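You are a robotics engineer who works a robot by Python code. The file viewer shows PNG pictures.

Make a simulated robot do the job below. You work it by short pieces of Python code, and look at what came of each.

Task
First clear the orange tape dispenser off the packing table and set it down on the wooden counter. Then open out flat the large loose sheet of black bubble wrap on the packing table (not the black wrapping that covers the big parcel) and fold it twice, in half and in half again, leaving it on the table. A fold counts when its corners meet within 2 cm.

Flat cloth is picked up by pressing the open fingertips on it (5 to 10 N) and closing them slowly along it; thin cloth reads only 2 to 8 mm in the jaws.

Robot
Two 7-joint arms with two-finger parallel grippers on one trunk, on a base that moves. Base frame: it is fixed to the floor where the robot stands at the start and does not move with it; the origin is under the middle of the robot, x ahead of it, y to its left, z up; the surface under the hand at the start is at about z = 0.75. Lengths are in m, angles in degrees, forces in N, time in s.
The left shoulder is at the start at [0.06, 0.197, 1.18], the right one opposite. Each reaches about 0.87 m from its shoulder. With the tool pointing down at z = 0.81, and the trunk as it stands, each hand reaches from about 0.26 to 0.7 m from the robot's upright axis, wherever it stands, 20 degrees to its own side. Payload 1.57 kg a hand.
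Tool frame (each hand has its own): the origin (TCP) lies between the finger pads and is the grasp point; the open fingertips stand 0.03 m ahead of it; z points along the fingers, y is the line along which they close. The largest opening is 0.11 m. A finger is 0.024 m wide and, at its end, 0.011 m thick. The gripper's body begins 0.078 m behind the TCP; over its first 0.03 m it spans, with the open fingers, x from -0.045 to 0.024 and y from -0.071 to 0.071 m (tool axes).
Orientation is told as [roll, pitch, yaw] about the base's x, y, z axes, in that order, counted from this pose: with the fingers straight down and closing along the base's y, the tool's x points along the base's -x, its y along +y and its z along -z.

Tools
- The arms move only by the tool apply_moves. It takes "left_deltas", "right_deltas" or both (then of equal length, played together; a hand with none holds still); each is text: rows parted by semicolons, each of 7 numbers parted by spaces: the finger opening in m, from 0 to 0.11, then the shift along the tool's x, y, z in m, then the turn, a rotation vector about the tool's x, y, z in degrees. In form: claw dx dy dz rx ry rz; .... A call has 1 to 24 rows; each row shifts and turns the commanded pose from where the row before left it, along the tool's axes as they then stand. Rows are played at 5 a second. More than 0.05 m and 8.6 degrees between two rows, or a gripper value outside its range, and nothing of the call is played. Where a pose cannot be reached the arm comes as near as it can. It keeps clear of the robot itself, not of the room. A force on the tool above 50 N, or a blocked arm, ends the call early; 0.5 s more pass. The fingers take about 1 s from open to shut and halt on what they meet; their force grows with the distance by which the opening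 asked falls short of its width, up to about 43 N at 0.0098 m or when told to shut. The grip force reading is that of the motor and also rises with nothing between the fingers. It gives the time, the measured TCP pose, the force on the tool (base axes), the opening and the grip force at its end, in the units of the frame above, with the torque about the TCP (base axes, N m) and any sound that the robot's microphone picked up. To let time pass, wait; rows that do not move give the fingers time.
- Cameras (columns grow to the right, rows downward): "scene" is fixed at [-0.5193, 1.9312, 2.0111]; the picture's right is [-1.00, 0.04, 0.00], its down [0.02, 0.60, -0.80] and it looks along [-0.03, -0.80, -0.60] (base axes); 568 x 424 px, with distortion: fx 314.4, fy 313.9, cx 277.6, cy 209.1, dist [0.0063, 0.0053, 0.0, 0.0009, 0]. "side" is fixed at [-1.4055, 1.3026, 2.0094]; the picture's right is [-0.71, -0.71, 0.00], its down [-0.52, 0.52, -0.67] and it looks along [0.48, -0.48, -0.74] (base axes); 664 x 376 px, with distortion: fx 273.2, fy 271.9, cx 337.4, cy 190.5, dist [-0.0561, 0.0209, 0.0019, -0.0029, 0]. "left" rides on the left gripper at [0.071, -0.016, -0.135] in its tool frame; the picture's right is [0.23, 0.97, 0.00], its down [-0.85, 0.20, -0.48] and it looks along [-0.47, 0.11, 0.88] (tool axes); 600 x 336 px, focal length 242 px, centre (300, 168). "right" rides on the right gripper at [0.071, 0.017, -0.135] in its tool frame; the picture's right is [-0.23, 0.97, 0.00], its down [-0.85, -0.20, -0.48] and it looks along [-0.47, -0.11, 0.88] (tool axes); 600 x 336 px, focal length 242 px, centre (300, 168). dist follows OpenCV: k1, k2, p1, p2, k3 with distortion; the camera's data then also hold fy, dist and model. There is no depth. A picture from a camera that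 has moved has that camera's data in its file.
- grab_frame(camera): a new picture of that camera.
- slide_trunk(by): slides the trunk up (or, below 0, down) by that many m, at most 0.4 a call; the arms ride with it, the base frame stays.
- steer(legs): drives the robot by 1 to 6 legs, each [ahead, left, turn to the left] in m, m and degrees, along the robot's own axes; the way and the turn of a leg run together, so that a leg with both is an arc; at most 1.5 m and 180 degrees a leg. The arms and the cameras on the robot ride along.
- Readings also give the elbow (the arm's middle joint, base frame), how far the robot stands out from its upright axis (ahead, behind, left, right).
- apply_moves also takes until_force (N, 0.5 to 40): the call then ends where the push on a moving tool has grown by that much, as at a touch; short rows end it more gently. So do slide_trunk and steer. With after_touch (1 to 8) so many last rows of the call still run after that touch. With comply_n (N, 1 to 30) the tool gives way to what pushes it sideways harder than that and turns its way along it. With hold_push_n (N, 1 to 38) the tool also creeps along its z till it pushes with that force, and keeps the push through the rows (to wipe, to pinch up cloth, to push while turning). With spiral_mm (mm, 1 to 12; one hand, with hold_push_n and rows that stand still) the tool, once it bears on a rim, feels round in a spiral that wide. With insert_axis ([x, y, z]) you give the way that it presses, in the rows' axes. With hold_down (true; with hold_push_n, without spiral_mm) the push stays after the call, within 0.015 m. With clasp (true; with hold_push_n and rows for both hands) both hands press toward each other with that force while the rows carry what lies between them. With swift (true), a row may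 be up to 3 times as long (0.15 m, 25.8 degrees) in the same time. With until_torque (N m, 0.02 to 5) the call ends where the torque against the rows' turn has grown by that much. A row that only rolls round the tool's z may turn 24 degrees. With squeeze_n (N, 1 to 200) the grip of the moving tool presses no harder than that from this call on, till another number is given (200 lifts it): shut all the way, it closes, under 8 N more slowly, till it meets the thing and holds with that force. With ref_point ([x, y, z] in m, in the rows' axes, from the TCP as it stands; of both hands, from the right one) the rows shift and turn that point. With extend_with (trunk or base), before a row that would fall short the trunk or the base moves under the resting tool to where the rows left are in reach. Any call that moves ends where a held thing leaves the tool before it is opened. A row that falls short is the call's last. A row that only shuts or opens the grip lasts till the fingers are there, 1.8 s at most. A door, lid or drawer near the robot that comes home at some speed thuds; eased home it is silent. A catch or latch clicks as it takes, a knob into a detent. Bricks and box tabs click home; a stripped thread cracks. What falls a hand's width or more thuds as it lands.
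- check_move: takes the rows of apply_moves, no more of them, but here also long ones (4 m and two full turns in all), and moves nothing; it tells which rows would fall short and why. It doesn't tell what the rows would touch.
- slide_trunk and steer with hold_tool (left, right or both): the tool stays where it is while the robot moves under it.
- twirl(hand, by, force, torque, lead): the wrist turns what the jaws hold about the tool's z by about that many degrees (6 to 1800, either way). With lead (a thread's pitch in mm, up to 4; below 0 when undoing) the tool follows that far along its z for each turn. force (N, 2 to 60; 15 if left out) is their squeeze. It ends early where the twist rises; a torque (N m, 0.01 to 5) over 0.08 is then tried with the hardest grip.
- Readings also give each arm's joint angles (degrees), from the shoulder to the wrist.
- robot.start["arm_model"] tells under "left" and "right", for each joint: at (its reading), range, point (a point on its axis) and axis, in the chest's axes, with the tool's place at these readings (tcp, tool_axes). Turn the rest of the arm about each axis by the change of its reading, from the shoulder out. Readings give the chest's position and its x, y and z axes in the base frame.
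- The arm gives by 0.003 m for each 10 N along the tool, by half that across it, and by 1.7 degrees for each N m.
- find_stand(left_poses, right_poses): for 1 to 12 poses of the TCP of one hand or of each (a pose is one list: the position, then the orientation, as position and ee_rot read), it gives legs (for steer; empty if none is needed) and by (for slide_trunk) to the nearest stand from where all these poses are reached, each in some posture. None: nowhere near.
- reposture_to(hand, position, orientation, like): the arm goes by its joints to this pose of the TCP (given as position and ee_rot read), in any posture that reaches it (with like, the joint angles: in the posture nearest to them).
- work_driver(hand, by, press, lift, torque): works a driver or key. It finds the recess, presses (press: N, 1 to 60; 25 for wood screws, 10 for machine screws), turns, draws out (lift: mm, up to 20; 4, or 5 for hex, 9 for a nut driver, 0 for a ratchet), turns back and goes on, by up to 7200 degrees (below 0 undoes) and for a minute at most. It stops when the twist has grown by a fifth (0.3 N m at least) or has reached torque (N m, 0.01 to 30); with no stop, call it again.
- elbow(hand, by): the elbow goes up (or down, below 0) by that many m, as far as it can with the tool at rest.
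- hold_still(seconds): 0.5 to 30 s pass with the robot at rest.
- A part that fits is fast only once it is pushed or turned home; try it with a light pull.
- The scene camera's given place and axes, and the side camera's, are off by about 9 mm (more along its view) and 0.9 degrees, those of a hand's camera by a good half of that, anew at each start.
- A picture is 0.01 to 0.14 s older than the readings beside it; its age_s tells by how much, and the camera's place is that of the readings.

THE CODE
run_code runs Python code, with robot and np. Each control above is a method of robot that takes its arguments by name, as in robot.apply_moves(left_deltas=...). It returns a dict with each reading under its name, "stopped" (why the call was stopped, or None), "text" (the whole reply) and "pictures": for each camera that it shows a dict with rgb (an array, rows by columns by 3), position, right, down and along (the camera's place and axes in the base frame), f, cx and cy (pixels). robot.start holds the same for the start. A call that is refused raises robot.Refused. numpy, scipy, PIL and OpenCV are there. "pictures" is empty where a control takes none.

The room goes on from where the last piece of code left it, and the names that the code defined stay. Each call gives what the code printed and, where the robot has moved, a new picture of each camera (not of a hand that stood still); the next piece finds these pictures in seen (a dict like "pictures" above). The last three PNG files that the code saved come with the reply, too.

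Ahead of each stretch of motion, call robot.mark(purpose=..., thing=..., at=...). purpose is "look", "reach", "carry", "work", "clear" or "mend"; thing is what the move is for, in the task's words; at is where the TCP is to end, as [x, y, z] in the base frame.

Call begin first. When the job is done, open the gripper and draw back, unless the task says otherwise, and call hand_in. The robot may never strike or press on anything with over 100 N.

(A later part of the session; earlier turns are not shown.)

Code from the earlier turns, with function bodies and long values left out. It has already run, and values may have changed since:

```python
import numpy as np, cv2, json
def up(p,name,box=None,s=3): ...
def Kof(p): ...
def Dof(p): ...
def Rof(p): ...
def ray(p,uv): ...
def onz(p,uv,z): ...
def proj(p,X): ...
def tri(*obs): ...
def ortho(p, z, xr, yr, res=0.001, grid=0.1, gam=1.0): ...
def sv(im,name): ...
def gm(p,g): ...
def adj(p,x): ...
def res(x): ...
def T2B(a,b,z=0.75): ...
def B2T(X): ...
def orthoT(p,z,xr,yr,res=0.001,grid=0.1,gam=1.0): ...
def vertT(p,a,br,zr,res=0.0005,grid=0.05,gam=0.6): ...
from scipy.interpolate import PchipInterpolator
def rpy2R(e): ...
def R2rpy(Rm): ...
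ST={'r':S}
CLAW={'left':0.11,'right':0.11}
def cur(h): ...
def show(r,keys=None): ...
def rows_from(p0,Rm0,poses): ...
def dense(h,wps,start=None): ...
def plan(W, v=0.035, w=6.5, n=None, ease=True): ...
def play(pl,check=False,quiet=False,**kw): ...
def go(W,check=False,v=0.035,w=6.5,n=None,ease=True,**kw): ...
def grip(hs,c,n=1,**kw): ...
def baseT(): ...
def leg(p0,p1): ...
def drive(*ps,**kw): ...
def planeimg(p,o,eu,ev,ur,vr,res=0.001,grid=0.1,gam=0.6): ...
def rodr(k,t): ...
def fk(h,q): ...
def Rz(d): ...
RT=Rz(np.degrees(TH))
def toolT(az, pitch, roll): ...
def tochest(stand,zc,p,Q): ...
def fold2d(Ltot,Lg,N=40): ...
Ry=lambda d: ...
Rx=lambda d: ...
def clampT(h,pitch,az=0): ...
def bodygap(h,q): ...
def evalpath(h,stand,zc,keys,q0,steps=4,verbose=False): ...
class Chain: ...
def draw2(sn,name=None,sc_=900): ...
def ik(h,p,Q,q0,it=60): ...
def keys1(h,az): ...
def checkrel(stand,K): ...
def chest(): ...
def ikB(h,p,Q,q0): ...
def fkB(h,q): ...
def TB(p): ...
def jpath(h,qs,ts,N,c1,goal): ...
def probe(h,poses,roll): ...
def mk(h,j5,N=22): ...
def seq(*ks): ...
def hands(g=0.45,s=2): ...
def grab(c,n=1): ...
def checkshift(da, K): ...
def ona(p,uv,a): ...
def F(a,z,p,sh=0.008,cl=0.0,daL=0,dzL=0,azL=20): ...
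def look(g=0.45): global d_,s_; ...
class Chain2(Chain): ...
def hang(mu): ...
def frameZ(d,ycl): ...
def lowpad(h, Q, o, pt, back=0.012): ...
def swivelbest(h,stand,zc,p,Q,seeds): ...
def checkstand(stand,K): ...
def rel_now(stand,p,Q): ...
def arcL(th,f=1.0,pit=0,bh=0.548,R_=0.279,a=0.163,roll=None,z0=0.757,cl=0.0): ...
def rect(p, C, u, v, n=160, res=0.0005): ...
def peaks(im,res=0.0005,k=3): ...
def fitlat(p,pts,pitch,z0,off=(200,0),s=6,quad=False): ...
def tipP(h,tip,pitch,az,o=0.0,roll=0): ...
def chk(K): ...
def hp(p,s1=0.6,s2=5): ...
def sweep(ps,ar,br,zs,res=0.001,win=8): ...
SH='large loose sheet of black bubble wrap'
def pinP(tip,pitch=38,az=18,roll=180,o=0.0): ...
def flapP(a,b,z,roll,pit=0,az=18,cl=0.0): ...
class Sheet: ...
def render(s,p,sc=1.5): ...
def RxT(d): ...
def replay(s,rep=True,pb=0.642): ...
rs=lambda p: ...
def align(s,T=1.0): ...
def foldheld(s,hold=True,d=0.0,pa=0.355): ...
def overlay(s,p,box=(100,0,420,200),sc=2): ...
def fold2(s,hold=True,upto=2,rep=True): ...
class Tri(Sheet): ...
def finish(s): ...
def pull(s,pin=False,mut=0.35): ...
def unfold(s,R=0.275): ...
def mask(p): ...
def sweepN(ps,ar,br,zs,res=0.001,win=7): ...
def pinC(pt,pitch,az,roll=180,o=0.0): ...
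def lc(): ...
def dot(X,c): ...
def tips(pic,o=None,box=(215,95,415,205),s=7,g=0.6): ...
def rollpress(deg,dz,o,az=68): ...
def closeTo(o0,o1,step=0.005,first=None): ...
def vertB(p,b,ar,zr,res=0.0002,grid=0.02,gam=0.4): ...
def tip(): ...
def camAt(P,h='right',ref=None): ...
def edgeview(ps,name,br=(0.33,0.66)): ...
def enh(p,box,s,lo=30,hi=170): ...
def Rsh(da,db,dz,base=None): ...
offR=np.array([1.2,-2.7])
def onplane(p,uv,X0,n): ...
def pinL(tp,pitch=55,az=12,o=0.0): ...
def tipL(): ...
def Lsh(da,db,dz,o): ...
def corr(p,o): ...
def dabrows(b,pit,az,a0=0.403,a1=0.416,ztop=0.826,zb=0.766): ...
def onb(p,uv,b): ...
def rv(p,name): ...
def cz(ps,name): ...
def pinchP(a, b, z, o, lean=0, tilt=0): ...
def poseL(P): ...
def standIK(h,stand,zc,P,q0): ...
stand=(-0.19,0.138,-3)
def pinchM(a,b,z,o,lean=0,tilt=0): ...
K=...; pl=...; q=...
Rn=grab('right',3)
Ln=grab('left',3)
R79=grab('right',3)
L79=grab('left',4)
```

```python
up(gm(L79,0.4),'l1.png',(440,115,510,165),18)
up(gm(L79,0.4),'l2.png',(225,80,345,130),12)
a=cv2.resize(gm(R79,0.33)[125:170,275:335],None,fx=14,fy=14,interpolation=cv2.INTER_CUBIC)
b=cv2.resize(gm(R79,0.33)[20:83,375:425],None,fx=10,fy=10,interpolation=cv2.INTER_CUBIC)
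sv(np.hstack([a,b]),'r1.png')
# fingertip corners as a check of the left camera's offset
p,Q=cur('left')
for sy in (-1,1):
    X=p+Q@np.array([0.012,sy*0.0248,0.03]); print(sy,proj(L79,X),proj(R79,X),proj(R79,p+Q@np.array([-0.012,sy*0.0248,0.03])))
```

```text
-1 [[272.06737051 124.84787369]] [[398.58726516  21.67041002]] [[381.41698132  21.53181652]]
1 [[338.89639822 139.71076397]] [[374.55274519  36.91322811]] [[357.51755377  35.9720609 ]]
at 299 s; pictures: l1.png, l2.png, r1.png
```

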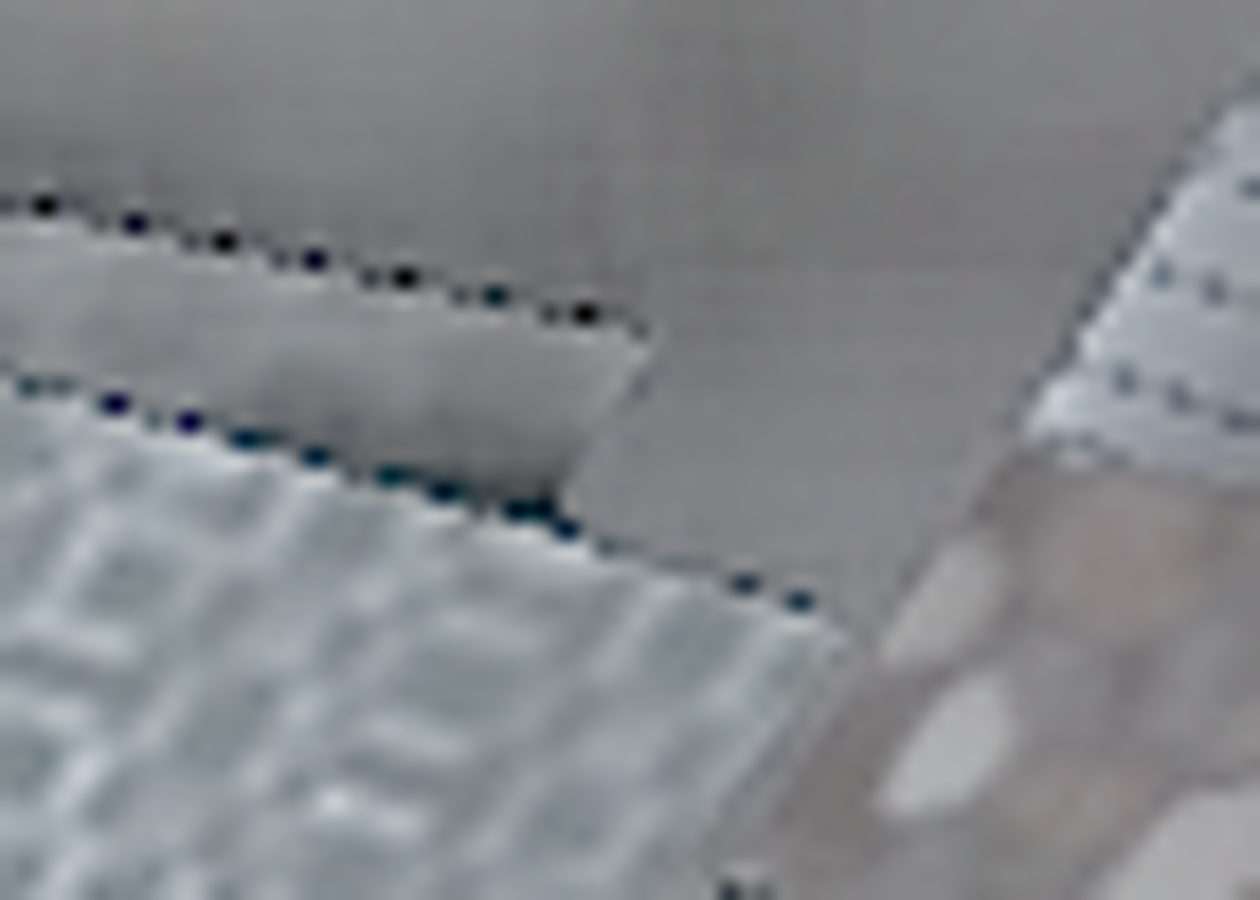

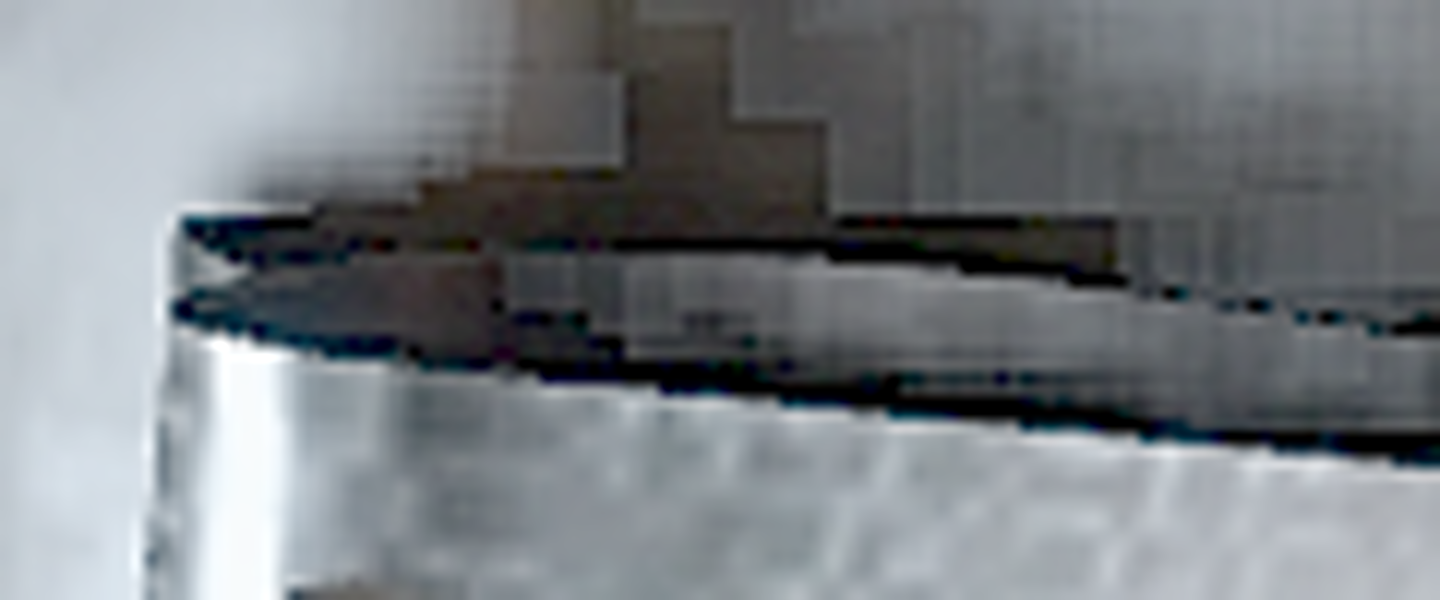

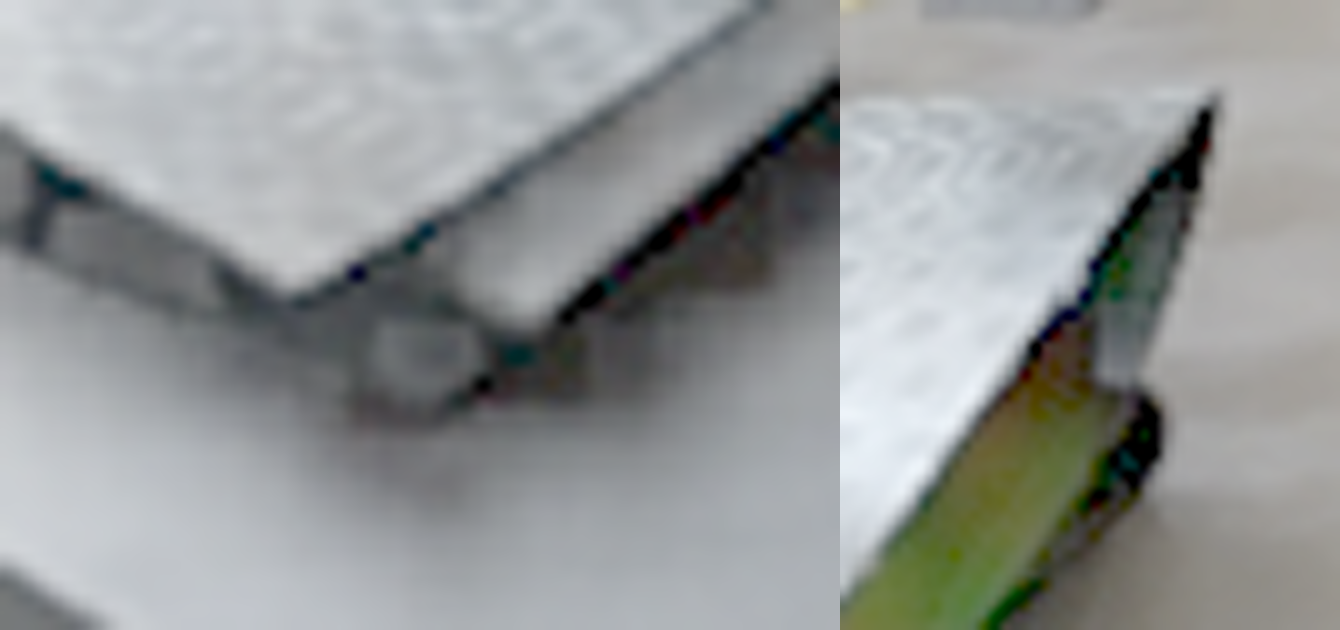

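```python
offL=(-6,7)
print(offR)
def t2(L,uvL,R,uvR,oL=None):
    X,e=tri((corr(L,oL or offL),uvL),(corr(R,offR),uvR)); return np.round(B2T(X),4),np.round(e,4)
for oL in [(-6,7),(-7.5,6)]:
  for nm,ul,ur in [('L4',(486.6,150.1),(295.2,145.6)),('L3',(475.9,133.1),(312.4,148.4)),('up',(239.1,105.3),(412.3,28.7)),('low',(239.3,98),(406.5,62.5)),('farfinger',(263.5,130.5),(402.5,20.5)),('nearfinger',(336.5,147.5),(374,37))]:
    print(nm,*t2(L79,ul,R79,ur,oL))
print('L1',B2T(onz(corr(R79,offR),(305.2,154.5),0.753)))
for sy in (-1,1): print(np.round(B2T(p+Q@np.array([0.012,sy*0.0248,0.03])),4))
```

```text
[ 1.2 -2.7]
L4 [0.2085 0.2546 0.7733] [0.0001 0.0001]
L3 [0.2208 0.2436 0.7651] [0.0004 0.0004]
up [0.4373 0.2597 0.8027] [0.0022 0.0022]
low [0.4455 0.2673 0.7539] [0.0036 0.0036]
farfinger [0.4166 0.2659 0.8192] [0.0012 0.0012]
nearfinger [0.3613 0.2675 0.8198] [0.0002 0.0002]
L4 [0.2078 0.2545 0.7741] [0.0008 0.0008]
L3 [0.2201 0.2435 0.766 ] [0.0002 0.0002]
up [0.4362 0.2596 0.8031] [0.0017 0.0017]
low [0.4442 0.2673 0.7545] [0.003 0.003]
farfinger [0.4156 0.2658 0.8196] [0.0016 0.0016]
nearfinger [0.3604 0.2673 0.8203] [0.0007 0.0007]
L1 [0.21808098 0.25605236 0.753     ]
[0.4141 0.2668 0.8215]
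[0.3645 0.267  0.8216]
at 299 s; pictures: none, as the robot has not moved
```

```python
def darkline(im,x0,x1,yf,hw=2.5):
    g=im.astype(float).sum(2); out=[]
    for x in range(x0,x1):
        y=yf(x); ys=np.arange(int(round(y-hw)),int(round(y+hw))+1); v=g[ys,x]; w=np.maximum(np.percentile(v,60)-v,0)**2
        out.append((x,(w*ys).sum()/max(w.sum(),1e-9) if w.sum()>0 else y))
    return np.array(out)
l4L=np.array([(239,105.3),(250,108.3),(265,110.2),(285,112.2),(305,114.3),(325,116.3),(345,117.8),(370,121.5),(400,127),(440,136),(470,143.4),(486.6,150)])
l3L=np.array([(239,105.3),(247,101.5),(255,100),(275,100),(295,100.4),(305,101.5),(325,104.3),(345,107),(380,113.5),(420,121.5),(442,126),(475.9,133)])
up(gm(R79,0.4),'r1.png',(300,20,425,160),9)
```

```text
at 299 s; pictures: r1.png
```

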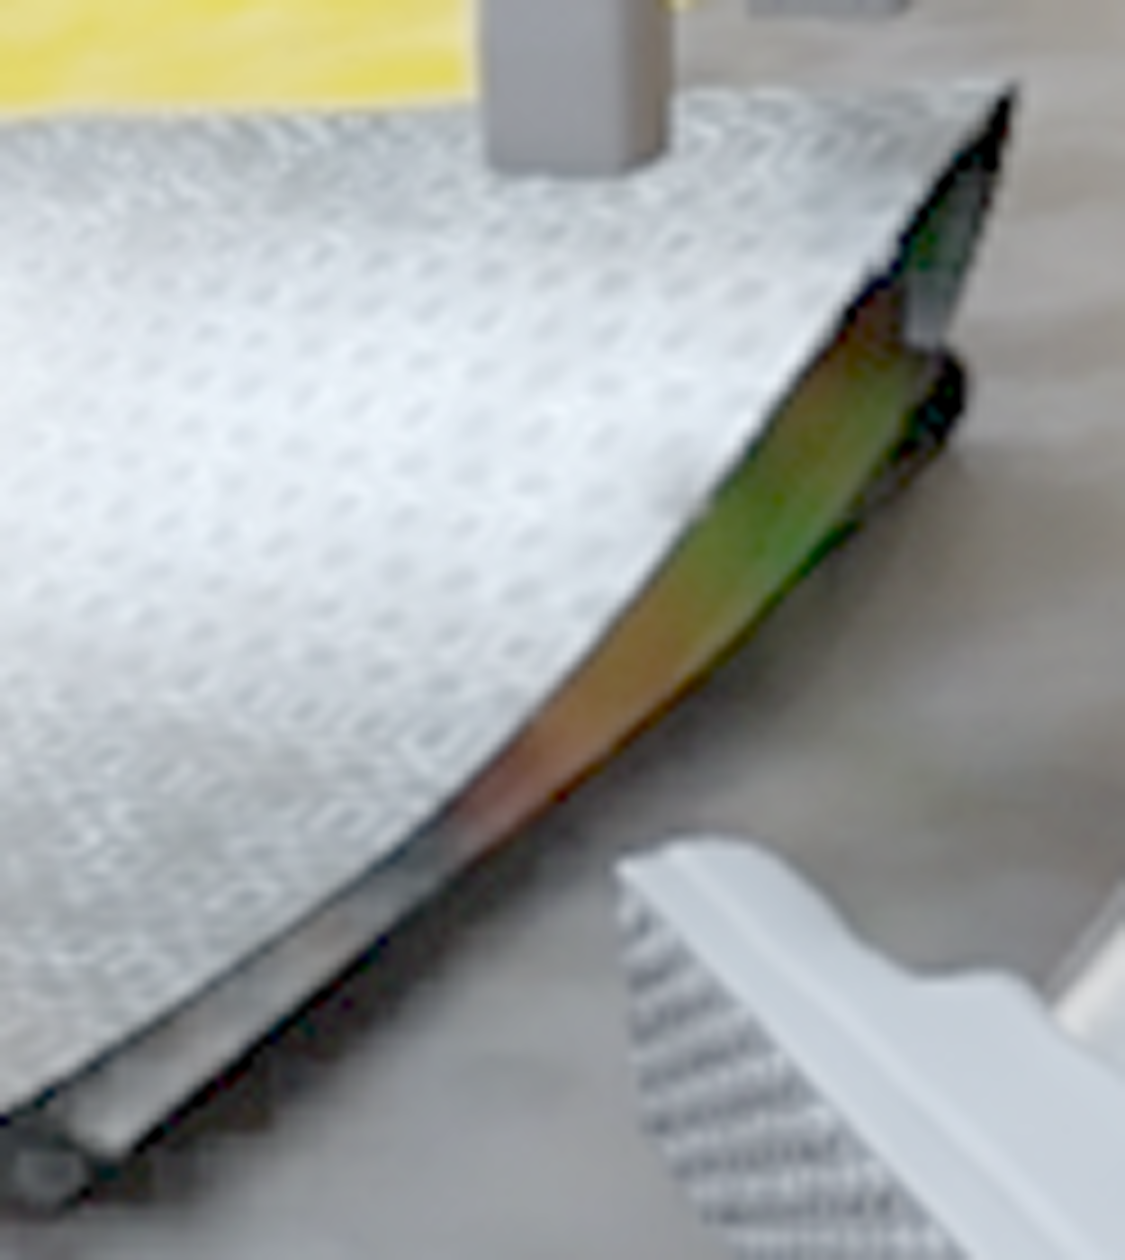

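```python
def fromzoom(pts,x0,y0,s): return np.array([(x0+x/s-0.5,y0+y/s-0.5) for x,y in pts])
l4R=fromzoom([(1015,85),(960,155),(900,235),(830,335),(770,420),(700,515),(620,620),(540,712),(450,805),(350,885),(200,985),(50,1085),(-38,1135)],300,20,9)
l3R=fromzoom([(1015,85),(995,170),(972,260),(945,345),(910,420),(865,490),(810,560),(745,630),(660,710),(560,795),(450,880),(300,1010),(200,1095),(116,1160)],300,20,9)
def dens(c,n=300):
    s=np.r_[0,np.cumsum(np.linalg.norm(np.diff(c,axis=0),axis=1))]; return PchipInterpolator(s,c)(np.linspace(0,s[-1],n))
def section(cL,cR,L,R):
    Lc=corr(L,(-6.5,6.5)); Rc=corr(R,offR); D=dens(cR); out=[]
    for u in dens(cL,24):
        best=min(((tri((Lc,u),(Rc,v))) for v in D),key=lambda t:t[1][0]); out.append(B2T(best[0]))
    return np.array(out)
# simple section: each edge on a smooth b profile
for nm,cR,b0,b1 in(('L4',l4R,0.259,0.2546),('L3',l3R,0.259,0.2436)):
    D=dens(cR,400); P=[]
    for v in D:
        b=b0
        for _ in range(4):
            X=onb(corr(R79,offR),v,b); b=b1+(b0-b1)*(X[0]-0.215)/0.22
        P.append(X)
    P=np.array(P); s=np.r_[0,np.cumsum(np.linalg.norm(np.diff(P,axis=0),axis=1))]
    print(nm,'len',s[-1]); Pi=np.array([np.interp(np.arange(0,s[-1],0.015),s,P[:,k]) for k in range(3)]).T
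    for i in range(len(Pi)-1): print('  ',np.round(Pi[i],4),round(np.degrees(np.arctan2(Pi[i,2]-Pi[i+1,2],Pi[i,0]-Pi[i+1,0]))), np.round(proj(corr(L79,(-6.5,6.5)),T2B(*Pi[i]))[0],1))
```

```text
L4 len 0.229225979702889
   [0.4312 0.2589 0.8046] 16 [247.1 109.2]
   [0.4168 0.2586 0.8004] 18 [266.7 111.7]
   [0.4025 0.2584 0.7959] 20 [285.1 113.9]
   [0.3885 0.2581 0.7906] 21 [302.2 115.8]
   [0.3745 0.2578 0.7853] 19 [318.3 117.5]
   [0.3603 0.2575 0.7804] 18 [333.6 119.2]
   [0.3461 0.2572 0.7757] 16 [348.3 121. ]
   [0.3317 0.2569 0.7715] 12 [362.5 122.8]
   [0.317  0.2566 0.7683] 9 [376.7 125. ]
   [0.3022 0.2563 0.7659] 3 [390.8 127.3]
   [0.2873 0.256  0.765 ] -2 [405.3 130.2]
   [0.2723 0.2557 0.7656] -6 [420.2 133.5]
   [0.2574 0.2554 0.7671] -6 [435.4 137. ]
   [0.2424 0.2551 0.7687] -5 [450.7 140.7]
   [0.2275 0.2549 0.7701] -9 [465.8 144.2]
L3 len 0.23171537557342553
   [0.4308 0.2587 0.8048] 65 [247.6 109. ]
   [0.4245 0.2583 0.7912] 59 [258.4 106.2]
   [0.4167 0.2577 0.7784] 39 [269.5 104.1]
   [0.4052 0.2569 0.7689] 20 [283.4 103.7]
   [0.3912 0.2559 0.7638] 11 [298.9 104.9]
   [0.3766 0.2549 0.7608] 6 [314.5 106.7]
   [0.3617 0.2539 0.7593] 2 [330.1 108.8]
   [0.3468 0.2528 0.7587] 0 [345.6 111.2]
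   [0.3318 0.2518 0.7589] -2 [361.  113.7]
   [0.3168 0.2507 0.7595] -4 [376.5 116.3]
   [0.3019 0.2497 0.7606] -6 [392. 119.]
   [0.287  0.2486 0.762 ] -3 [407.7 121.9]
   [0.2721 0.2476 0.7627] -1 [423.  124.5]
   [0.2571 0.2466 0.763 ] -2 [438.1 127. ]
   [0.2422 0.2455 0.7636] -4 [453.2 129.5]
at 299 s; pictures: none, as the robot has not moved
```

```python
o=0.055
robot.mark(purpose='work',thing=SH,at=[float(x) for x in pinchM(0.411,0.278,0.763,o)[0]])
K=[pinchM(0.396,0.278,0.806,o),pinchM(0.404,0.278,0.790,o),pinchM(0.409,0.278,0.776,o),pinchM(0.411,0.278,0.769,o)]
r=go({'left':K},v=0.012)
p,Q=cur('left'); t=B2T(p)
r=go({'left':[pinchM(0.411,0.278,0.757,o)]},v=0.003,ease=False,until_force=7)
R80=grab('right',3); L80=grab('left',4)
def both(R,L,name='b.png'):
    a=cv2.resize(gm(R,0.4)[15:165,280:440],None,fx=6,fy=6,interpolation=cv2.INTER_CUBIC)
    sv(a,'r1.png'); up(gm(L,0.42),'l1.png',(200,70,580,220),4)
both(R80,L80)
```

```text
t 300.9 stopped: None base [-0.0721, 0.2257, -39.1] chest z 1.1779
  left T [0.4138 0.2793 0.7978] rpy [0.1, -0.1, 53.4] F [-0.2, -0.8, -0.1] open 0.0548 gf 0.1 q [32.7, 103.4, 84.6, 69.2, 79.2, -80.4, -49.3]
  right T [0.1675 0.1864 0.8177] rpy [-0.9, 75.5, -167.0] F [0.3, -0.5, -0.1] open 0.0995 gf 0.1 q [37.6, 106.9, 29.9, 126.2, -57.5, -58.7, 116.5]
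   left joints allow a turn about the tool's z of: [120.0, -220.0]
t 302.4 stopped: stopped in row 4 (left hand): the force on the tool changed by as much as was asked; the commanded pose now lies on the row's line, as far along as the tool got base [-0.0722, 0.2257, -39.1] chest z 1.1758
  left T [0.4115 0.2774 0.7935] rpy [0.2, 0.3, 54.0] F [0.3, 0.6, 4.6] open 0.0548 gf 0.1 q [33.0, 104.4, 85.2, 69.4, 78.4, -80.4, -49.0]
  right T [0.1673 0.1876 0.8168] rpy [-0.8, 75.5, -167.0] F [-0.2, 0.0, 0.4] open 0.0995 gf 0.0 q [37.6, 106.7, 30.0, 126.5, -57.3, -58.7, 116.4]
   left joints allow a turn about the tool's z of: [120.0, -220.0] | stopped in row 4 (left hand): the force on the tool changed by as much as was asked; the commanded pose now lies on the row's line, as far along as the tool got
at 302 s; pictures: scene, left, side, r1.png, l1.png
```

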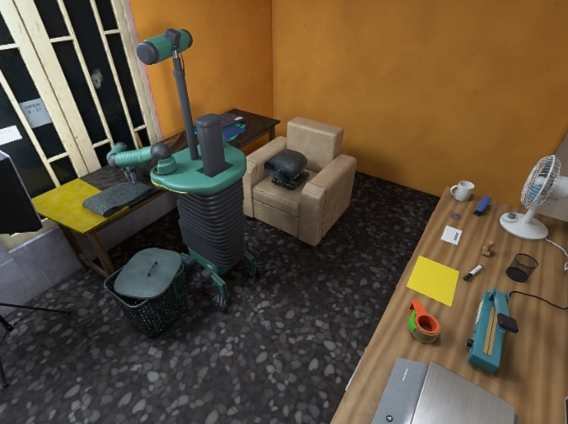

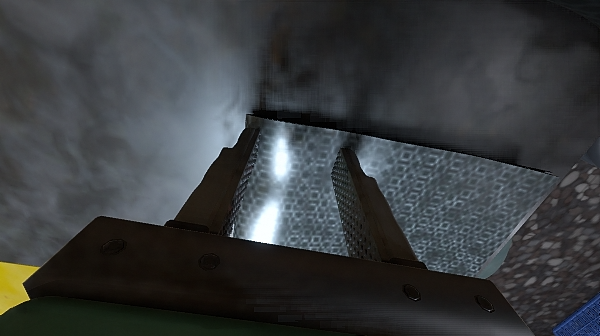

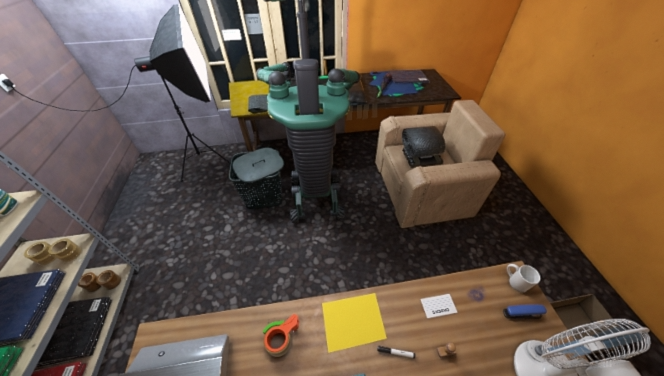

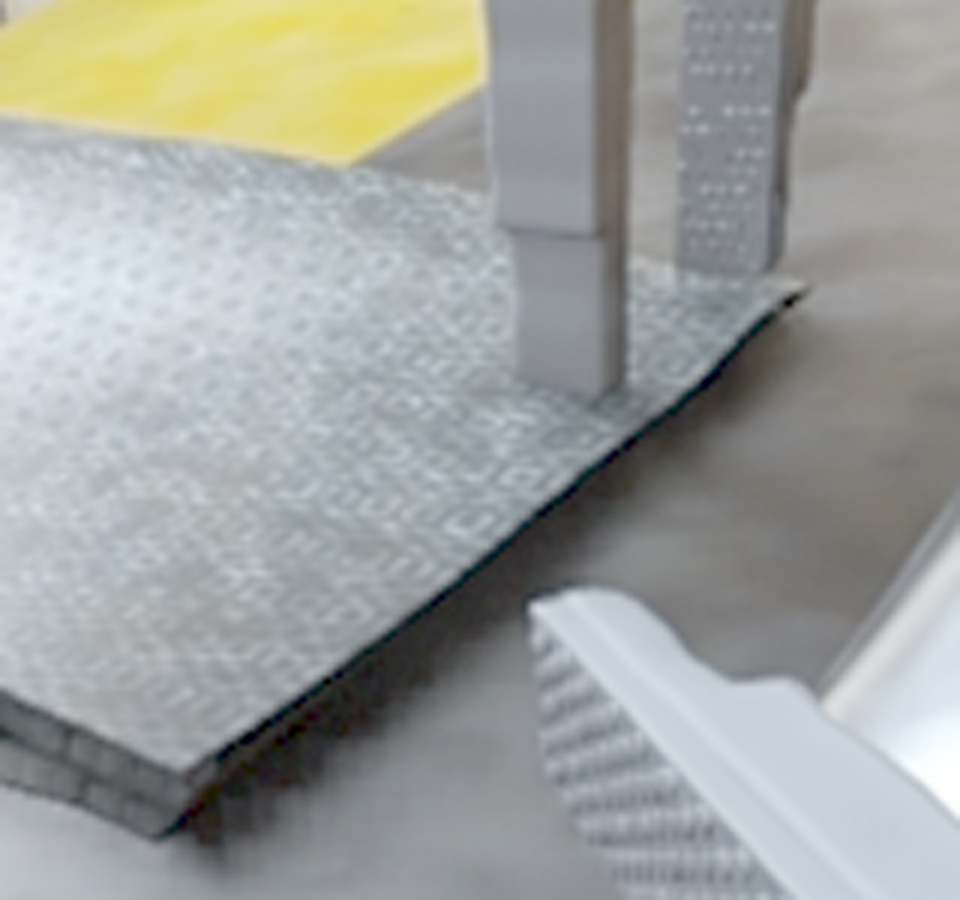

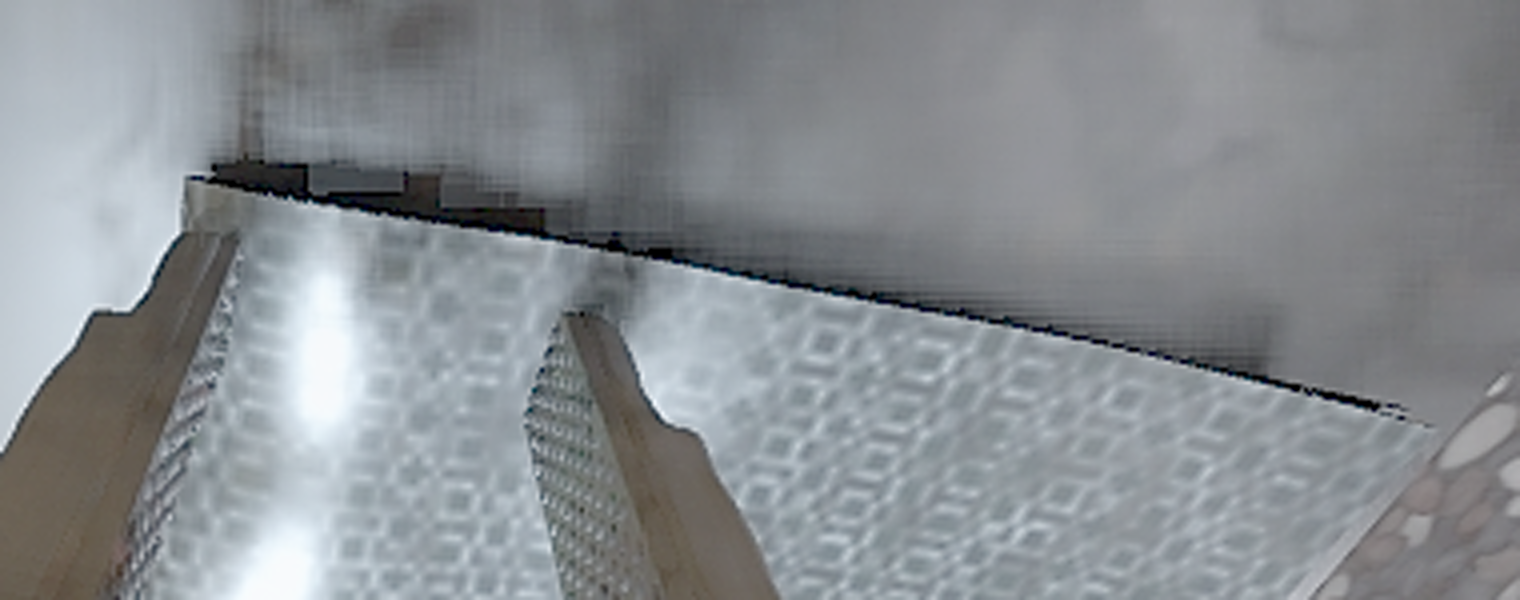

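```python
def relrows(h,steps):
    # steps: (opening, da, db, dz) in table axes; no turn
    p,Q=cur(h); rows=[]
    for c,da,db,dz in steps:
        d=Q.T@(RT@np.array([da,db,dz])); rows.append('%.4f %.5f %.5f %.5f 0 0 0'%(c,*d))
    return '; '.join(rows)
def relL(steps,**kw):
    r=robot.apply_moves(left_deltas=relrows('left',steps),**kw); ST['r']=r; CLAW['left']=steps[-1][0]; show(r); return r
r=relL([(0.055,0,0,-0.001),(0.0513,-0.0018,0,0),(0.0476,-0.0018,0,0)])
R81=grab('right',3); L81=grab('left',4); both(R81,L81)
```

```text
t 303.5 stopped: None base [-0.0721, 0.2257, -39.1] chest z 1.1758
  left T [0.4091 0.2785 0.7936] rpy [-0.1, -0.1, 54.0] F [0.9, -1.0, 3.7] open 0.0478 gf 0.1 q [33.5, 104.3, 84.7, 70.9, 77.8, -80.4, -47.8]
  right T [0.1674 0.1875 0.8168] rpy [-0.8, 75.5, -167.0] F [-0.2, -0.4, 0.3] open 0.0995 gf 0.1 q [37.6, 106.7, 30.0, 126.5, -57.3, -58.7, 116.4]
   left joints allow a turn about the tool's z of: [120.0, -220.0]
at 303 s; pictures: scene, left, side, r1.png, l1.png
```

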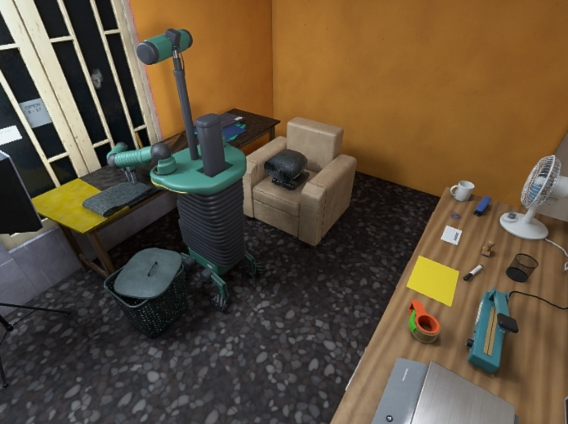

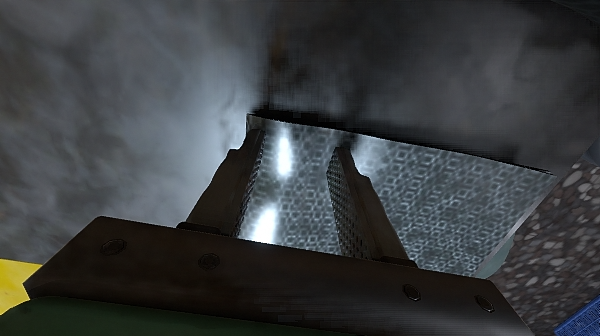

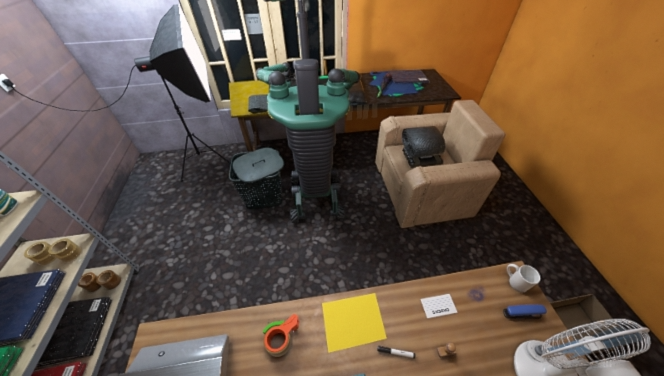

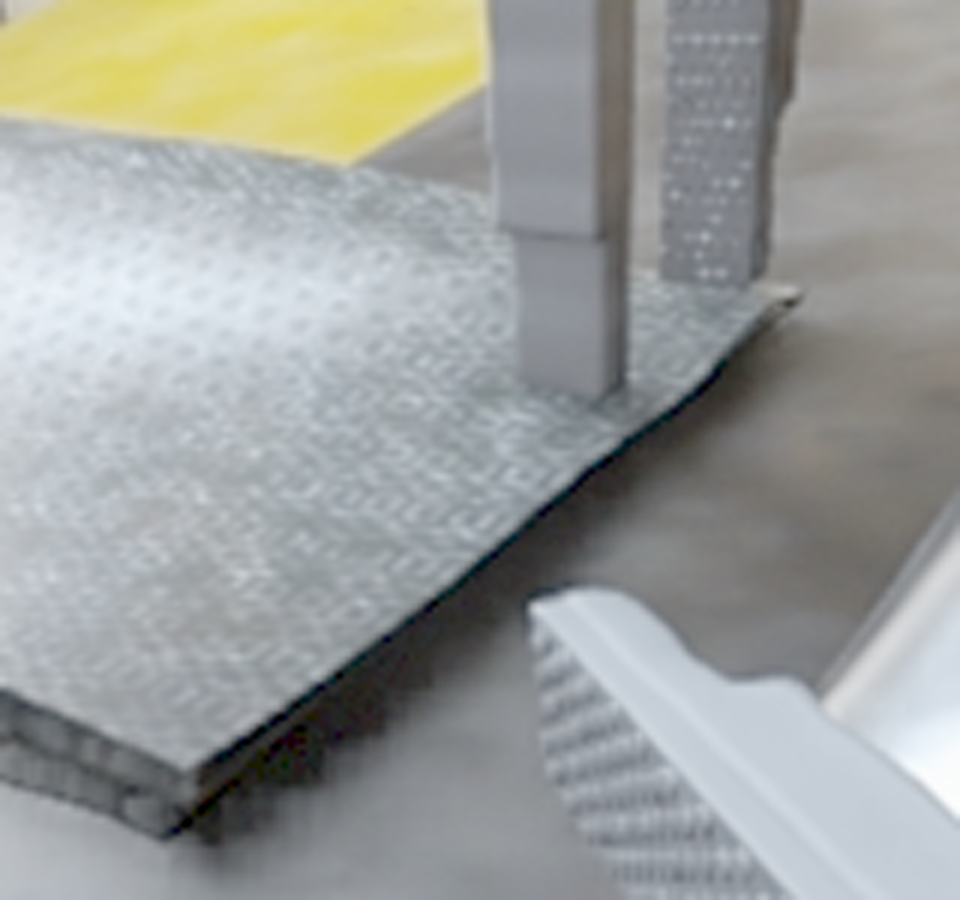

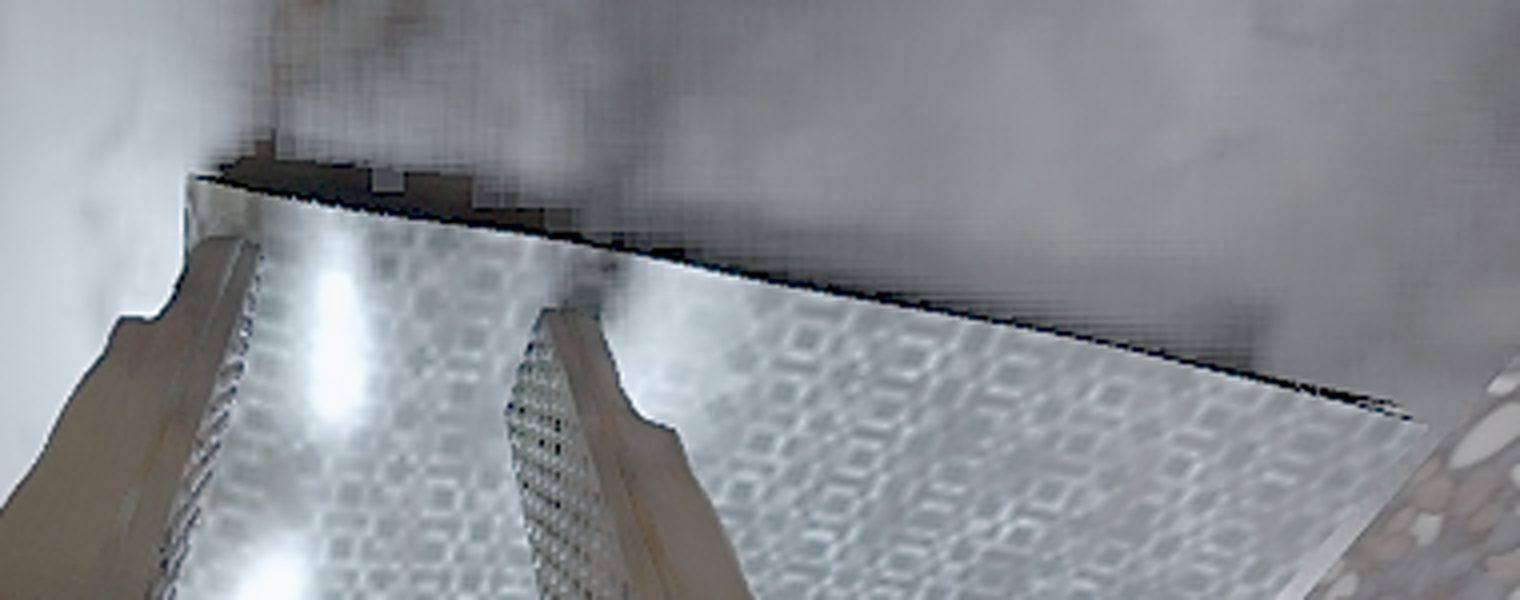

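```python
r=relL([(0.0476,0,0,0)]*3+[(0.044,-0.0018,0,0),(0.0404,-0.0018,0,0)],hold_push_n=11,hold_down=True)
R82=grab('right',3); L82=grab('left',4); both(R82,L82)
```

```text
t 304.8 stopped: None base [-0.0722, 0.2257, -39.1] chest z 1.1746
  left T [0.4054 0.2772 0.7934] rpy [0.2, 0.0, 54.0] F [1.1, -0.9, 10.5] open 0.0384 gf 0.9 q [33.9, 104.4, 84.6, 71.4, 78.0, -80.3, -47.7]
  right T [0.1671 0.1873 0.8169] rpy [-0.8, 75.7, -167.0] F [0.2, -0.2, 0.3] open 0.0995 gf 0.0 q [37.6, 106.7, 30.0, 126.5, -57.3, -58.7, 116.5]
   left_still pressing with: 11 | left joints allow a turn about the tool's z of: [120.0, -220.0]
at 305 s; pictures: scene, left, side, r1.png, l1.png
```

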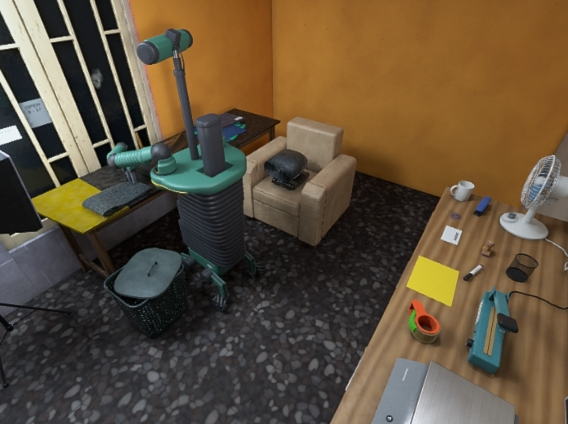

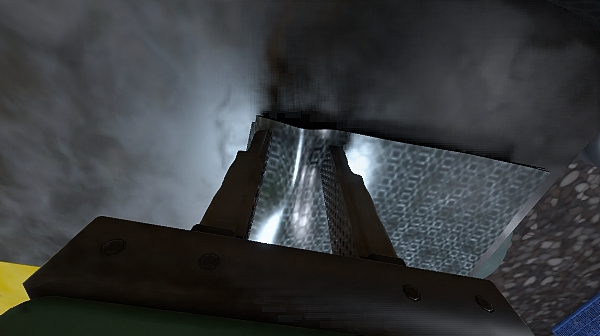

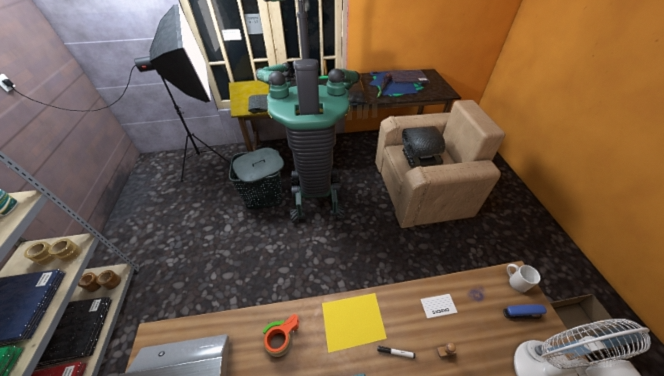

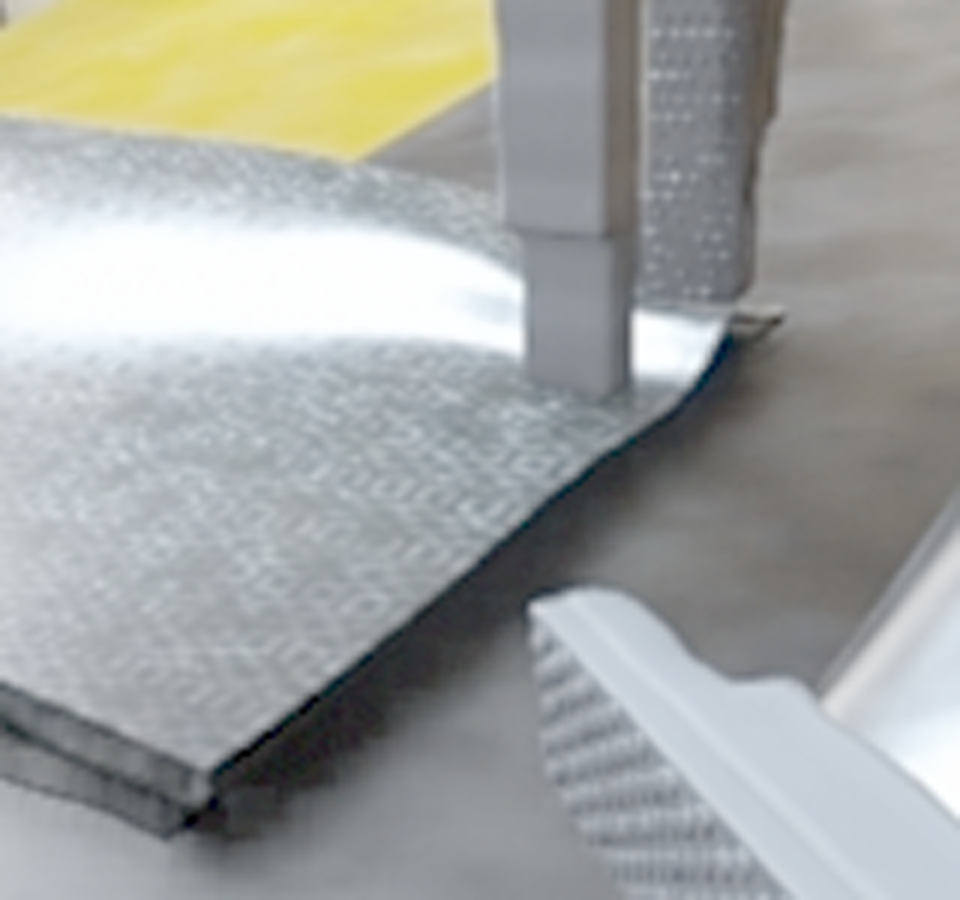

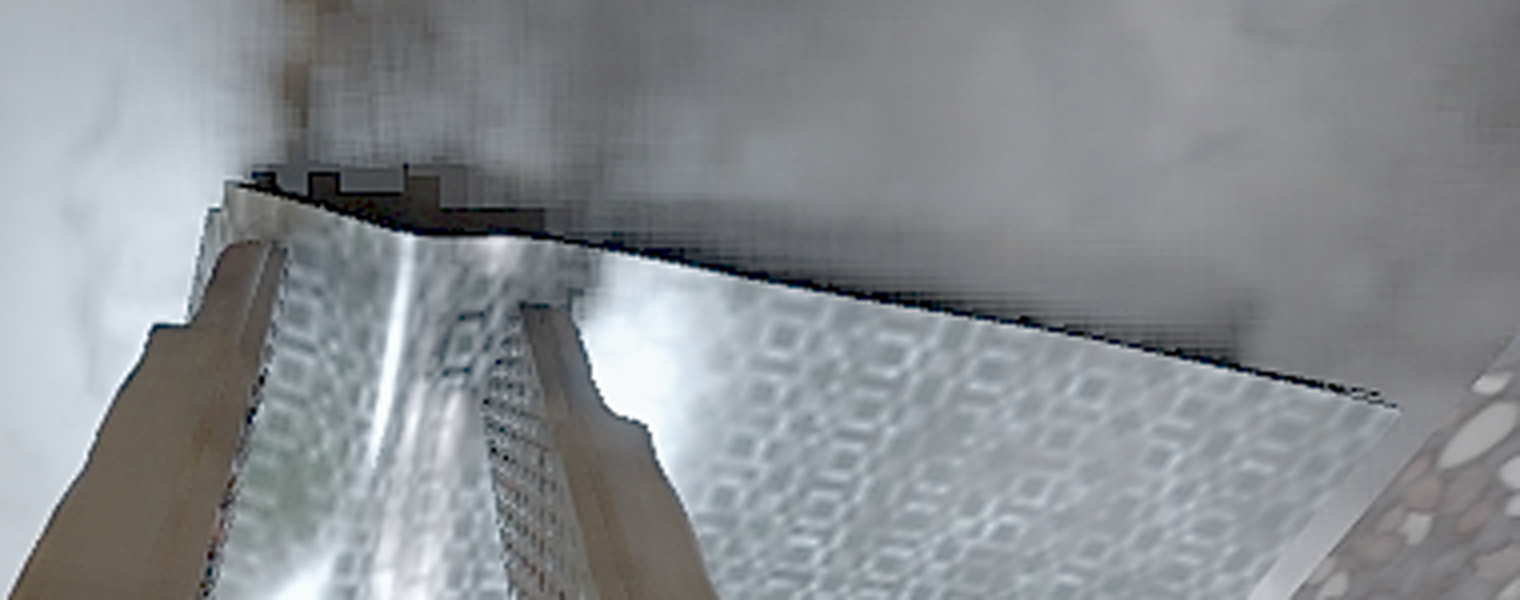

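```python
up(gm(L82,0.42),'l1.png',(240,100,380,150),10); up(gm(R82,0.4),'r1.png',(360,50,420,105),18)
print('ridge',t2(L82,(303.2,128.2),R82,(400.8,67.2)))
print('apex',t2(L82,(257,115.2),R82,(410.3,67.2)))
print('foot',t2(L82,(333,128.7),R82,(391.5,83)))
print('L4',t2(L82,(549.5,171.7),R82,(314.5,143.3)))
print('flat: apex',t2(L80,(246.5,114),R80,(414,62.8)),'L4',t2(L80,(558.3,176.5),R80,(310,143.2)))
```

```text
ridge (array([0.4024, 0.2562, 0.7663]), array([0.0015, 0.0015]))
apex (array([0.4359, 0.2598, 0.7511]), array([0.0022, 0.0022]))
foot (array([0.3797, 0.255 , 0.755 ]), array([0.0018, 0.0018]))
L4 (array([0.2211, 0.2426, 0.7712]), array([0.0001, 0.0001]))
flat: apex (array([0.4497, 0.2602, 0.7526]), array([0.0018, 0.0018])) L4 (array([0.2185, 0.244 , 0.774 ]), array([0.0006, 0.0006]))
at 305 s; pictures: l1.png, r1.png
```

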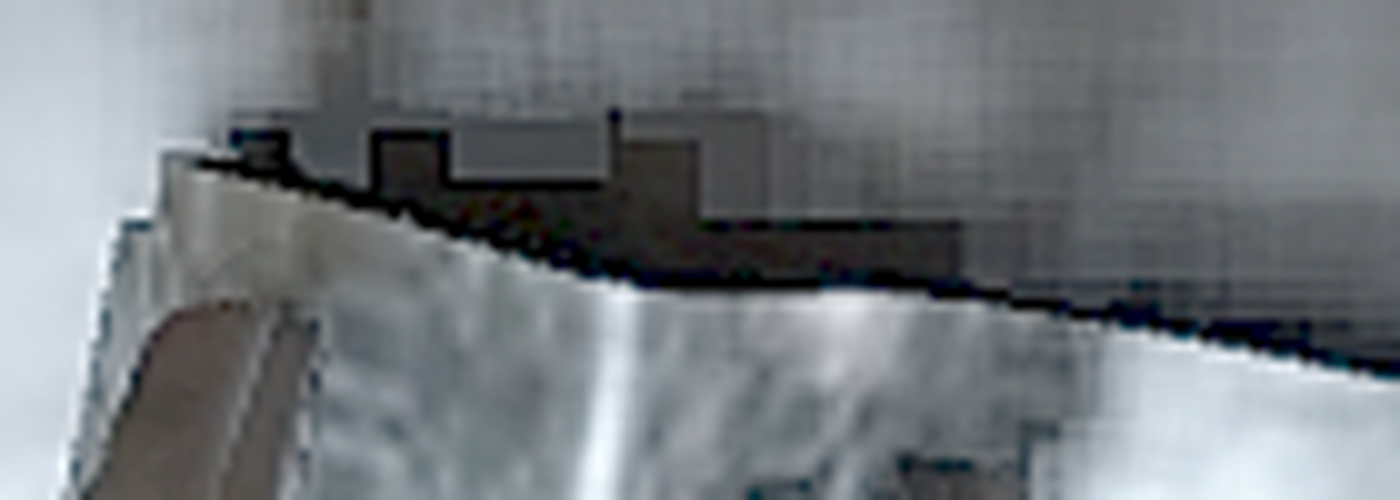

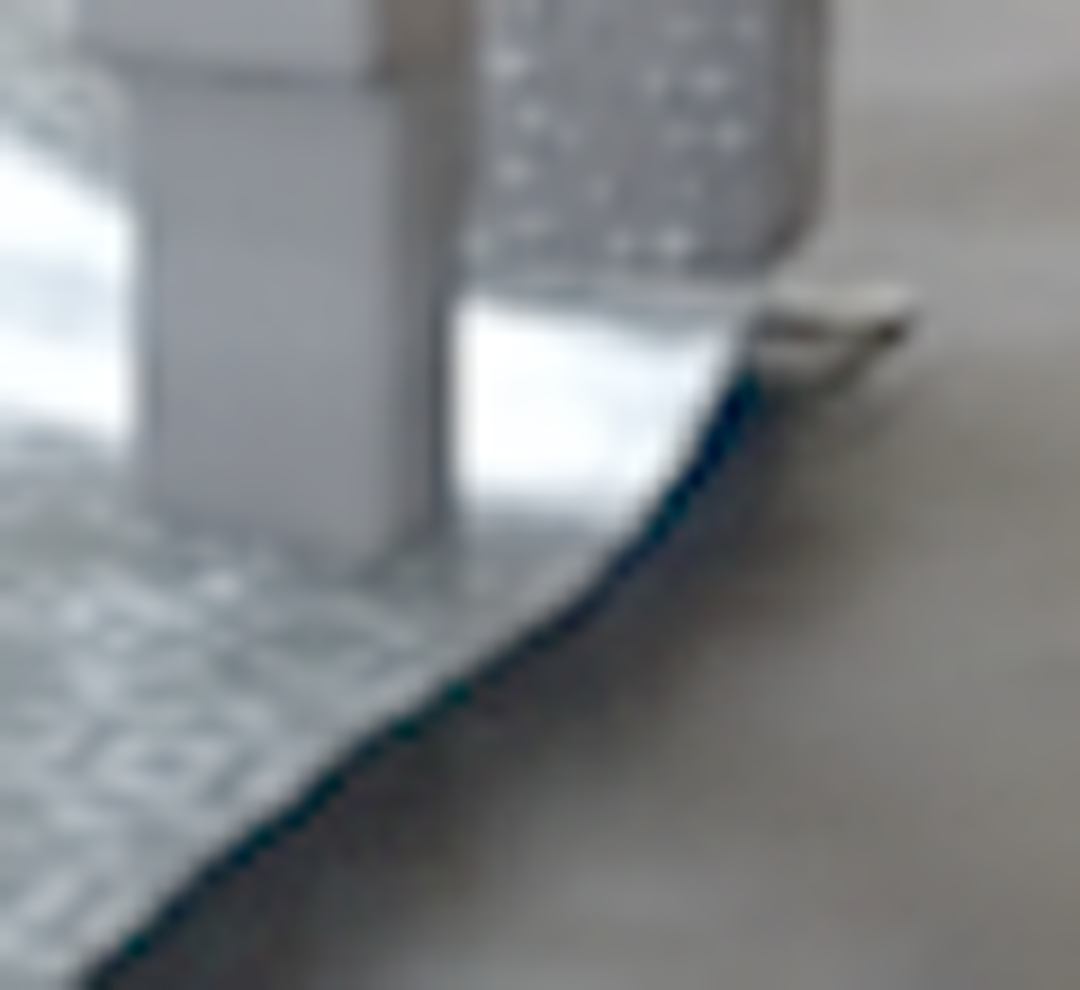

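```python
robot.mark(purpose='clear',thing=SH,at=[float(x) for x in pinchM(0.40,0.285,0.815,0.055)[0]])
r=relL([(0.0404,0,0,0.004),(0.0404,0,0,0.006),(0.044,0,0,0.010),(0.048,0,0.001,0.014),(0.052,-0.002,0.002,0.014),(0.055,-0.002,0.002,0.007)])
R83=grab('right',3); L83=grab('left',4); both(R83,L83)
```

```text
t 306.5 stopped: None base [-0.0721, 0.2257, -39.1] chest z 1.1748
  left T [0.3988 0.2843 0.8427] rpy [-0.3, 0.2, 54.0] F [0.4, 0.4, -0.1] open 0.0551 gf 0.1 q [37.2, 99.7, 86.5, 78.2, 81.0, -84.1, -45.2]
  right T [0.1677 0.1878 0.8167] rpy [-0.9, 75.7, -167.1] F [1.0, 0.0, -0.3] open 0.0995 gf 0.0 q [37.6, 106.7, 30.0, 126.6, -57.3, -58.7, 116.4]
   left joints allow a turn about the tool's z of: [120.0, -220.0]
at 307 s; pictures: scene, left, side, r1.png, l1.png
```

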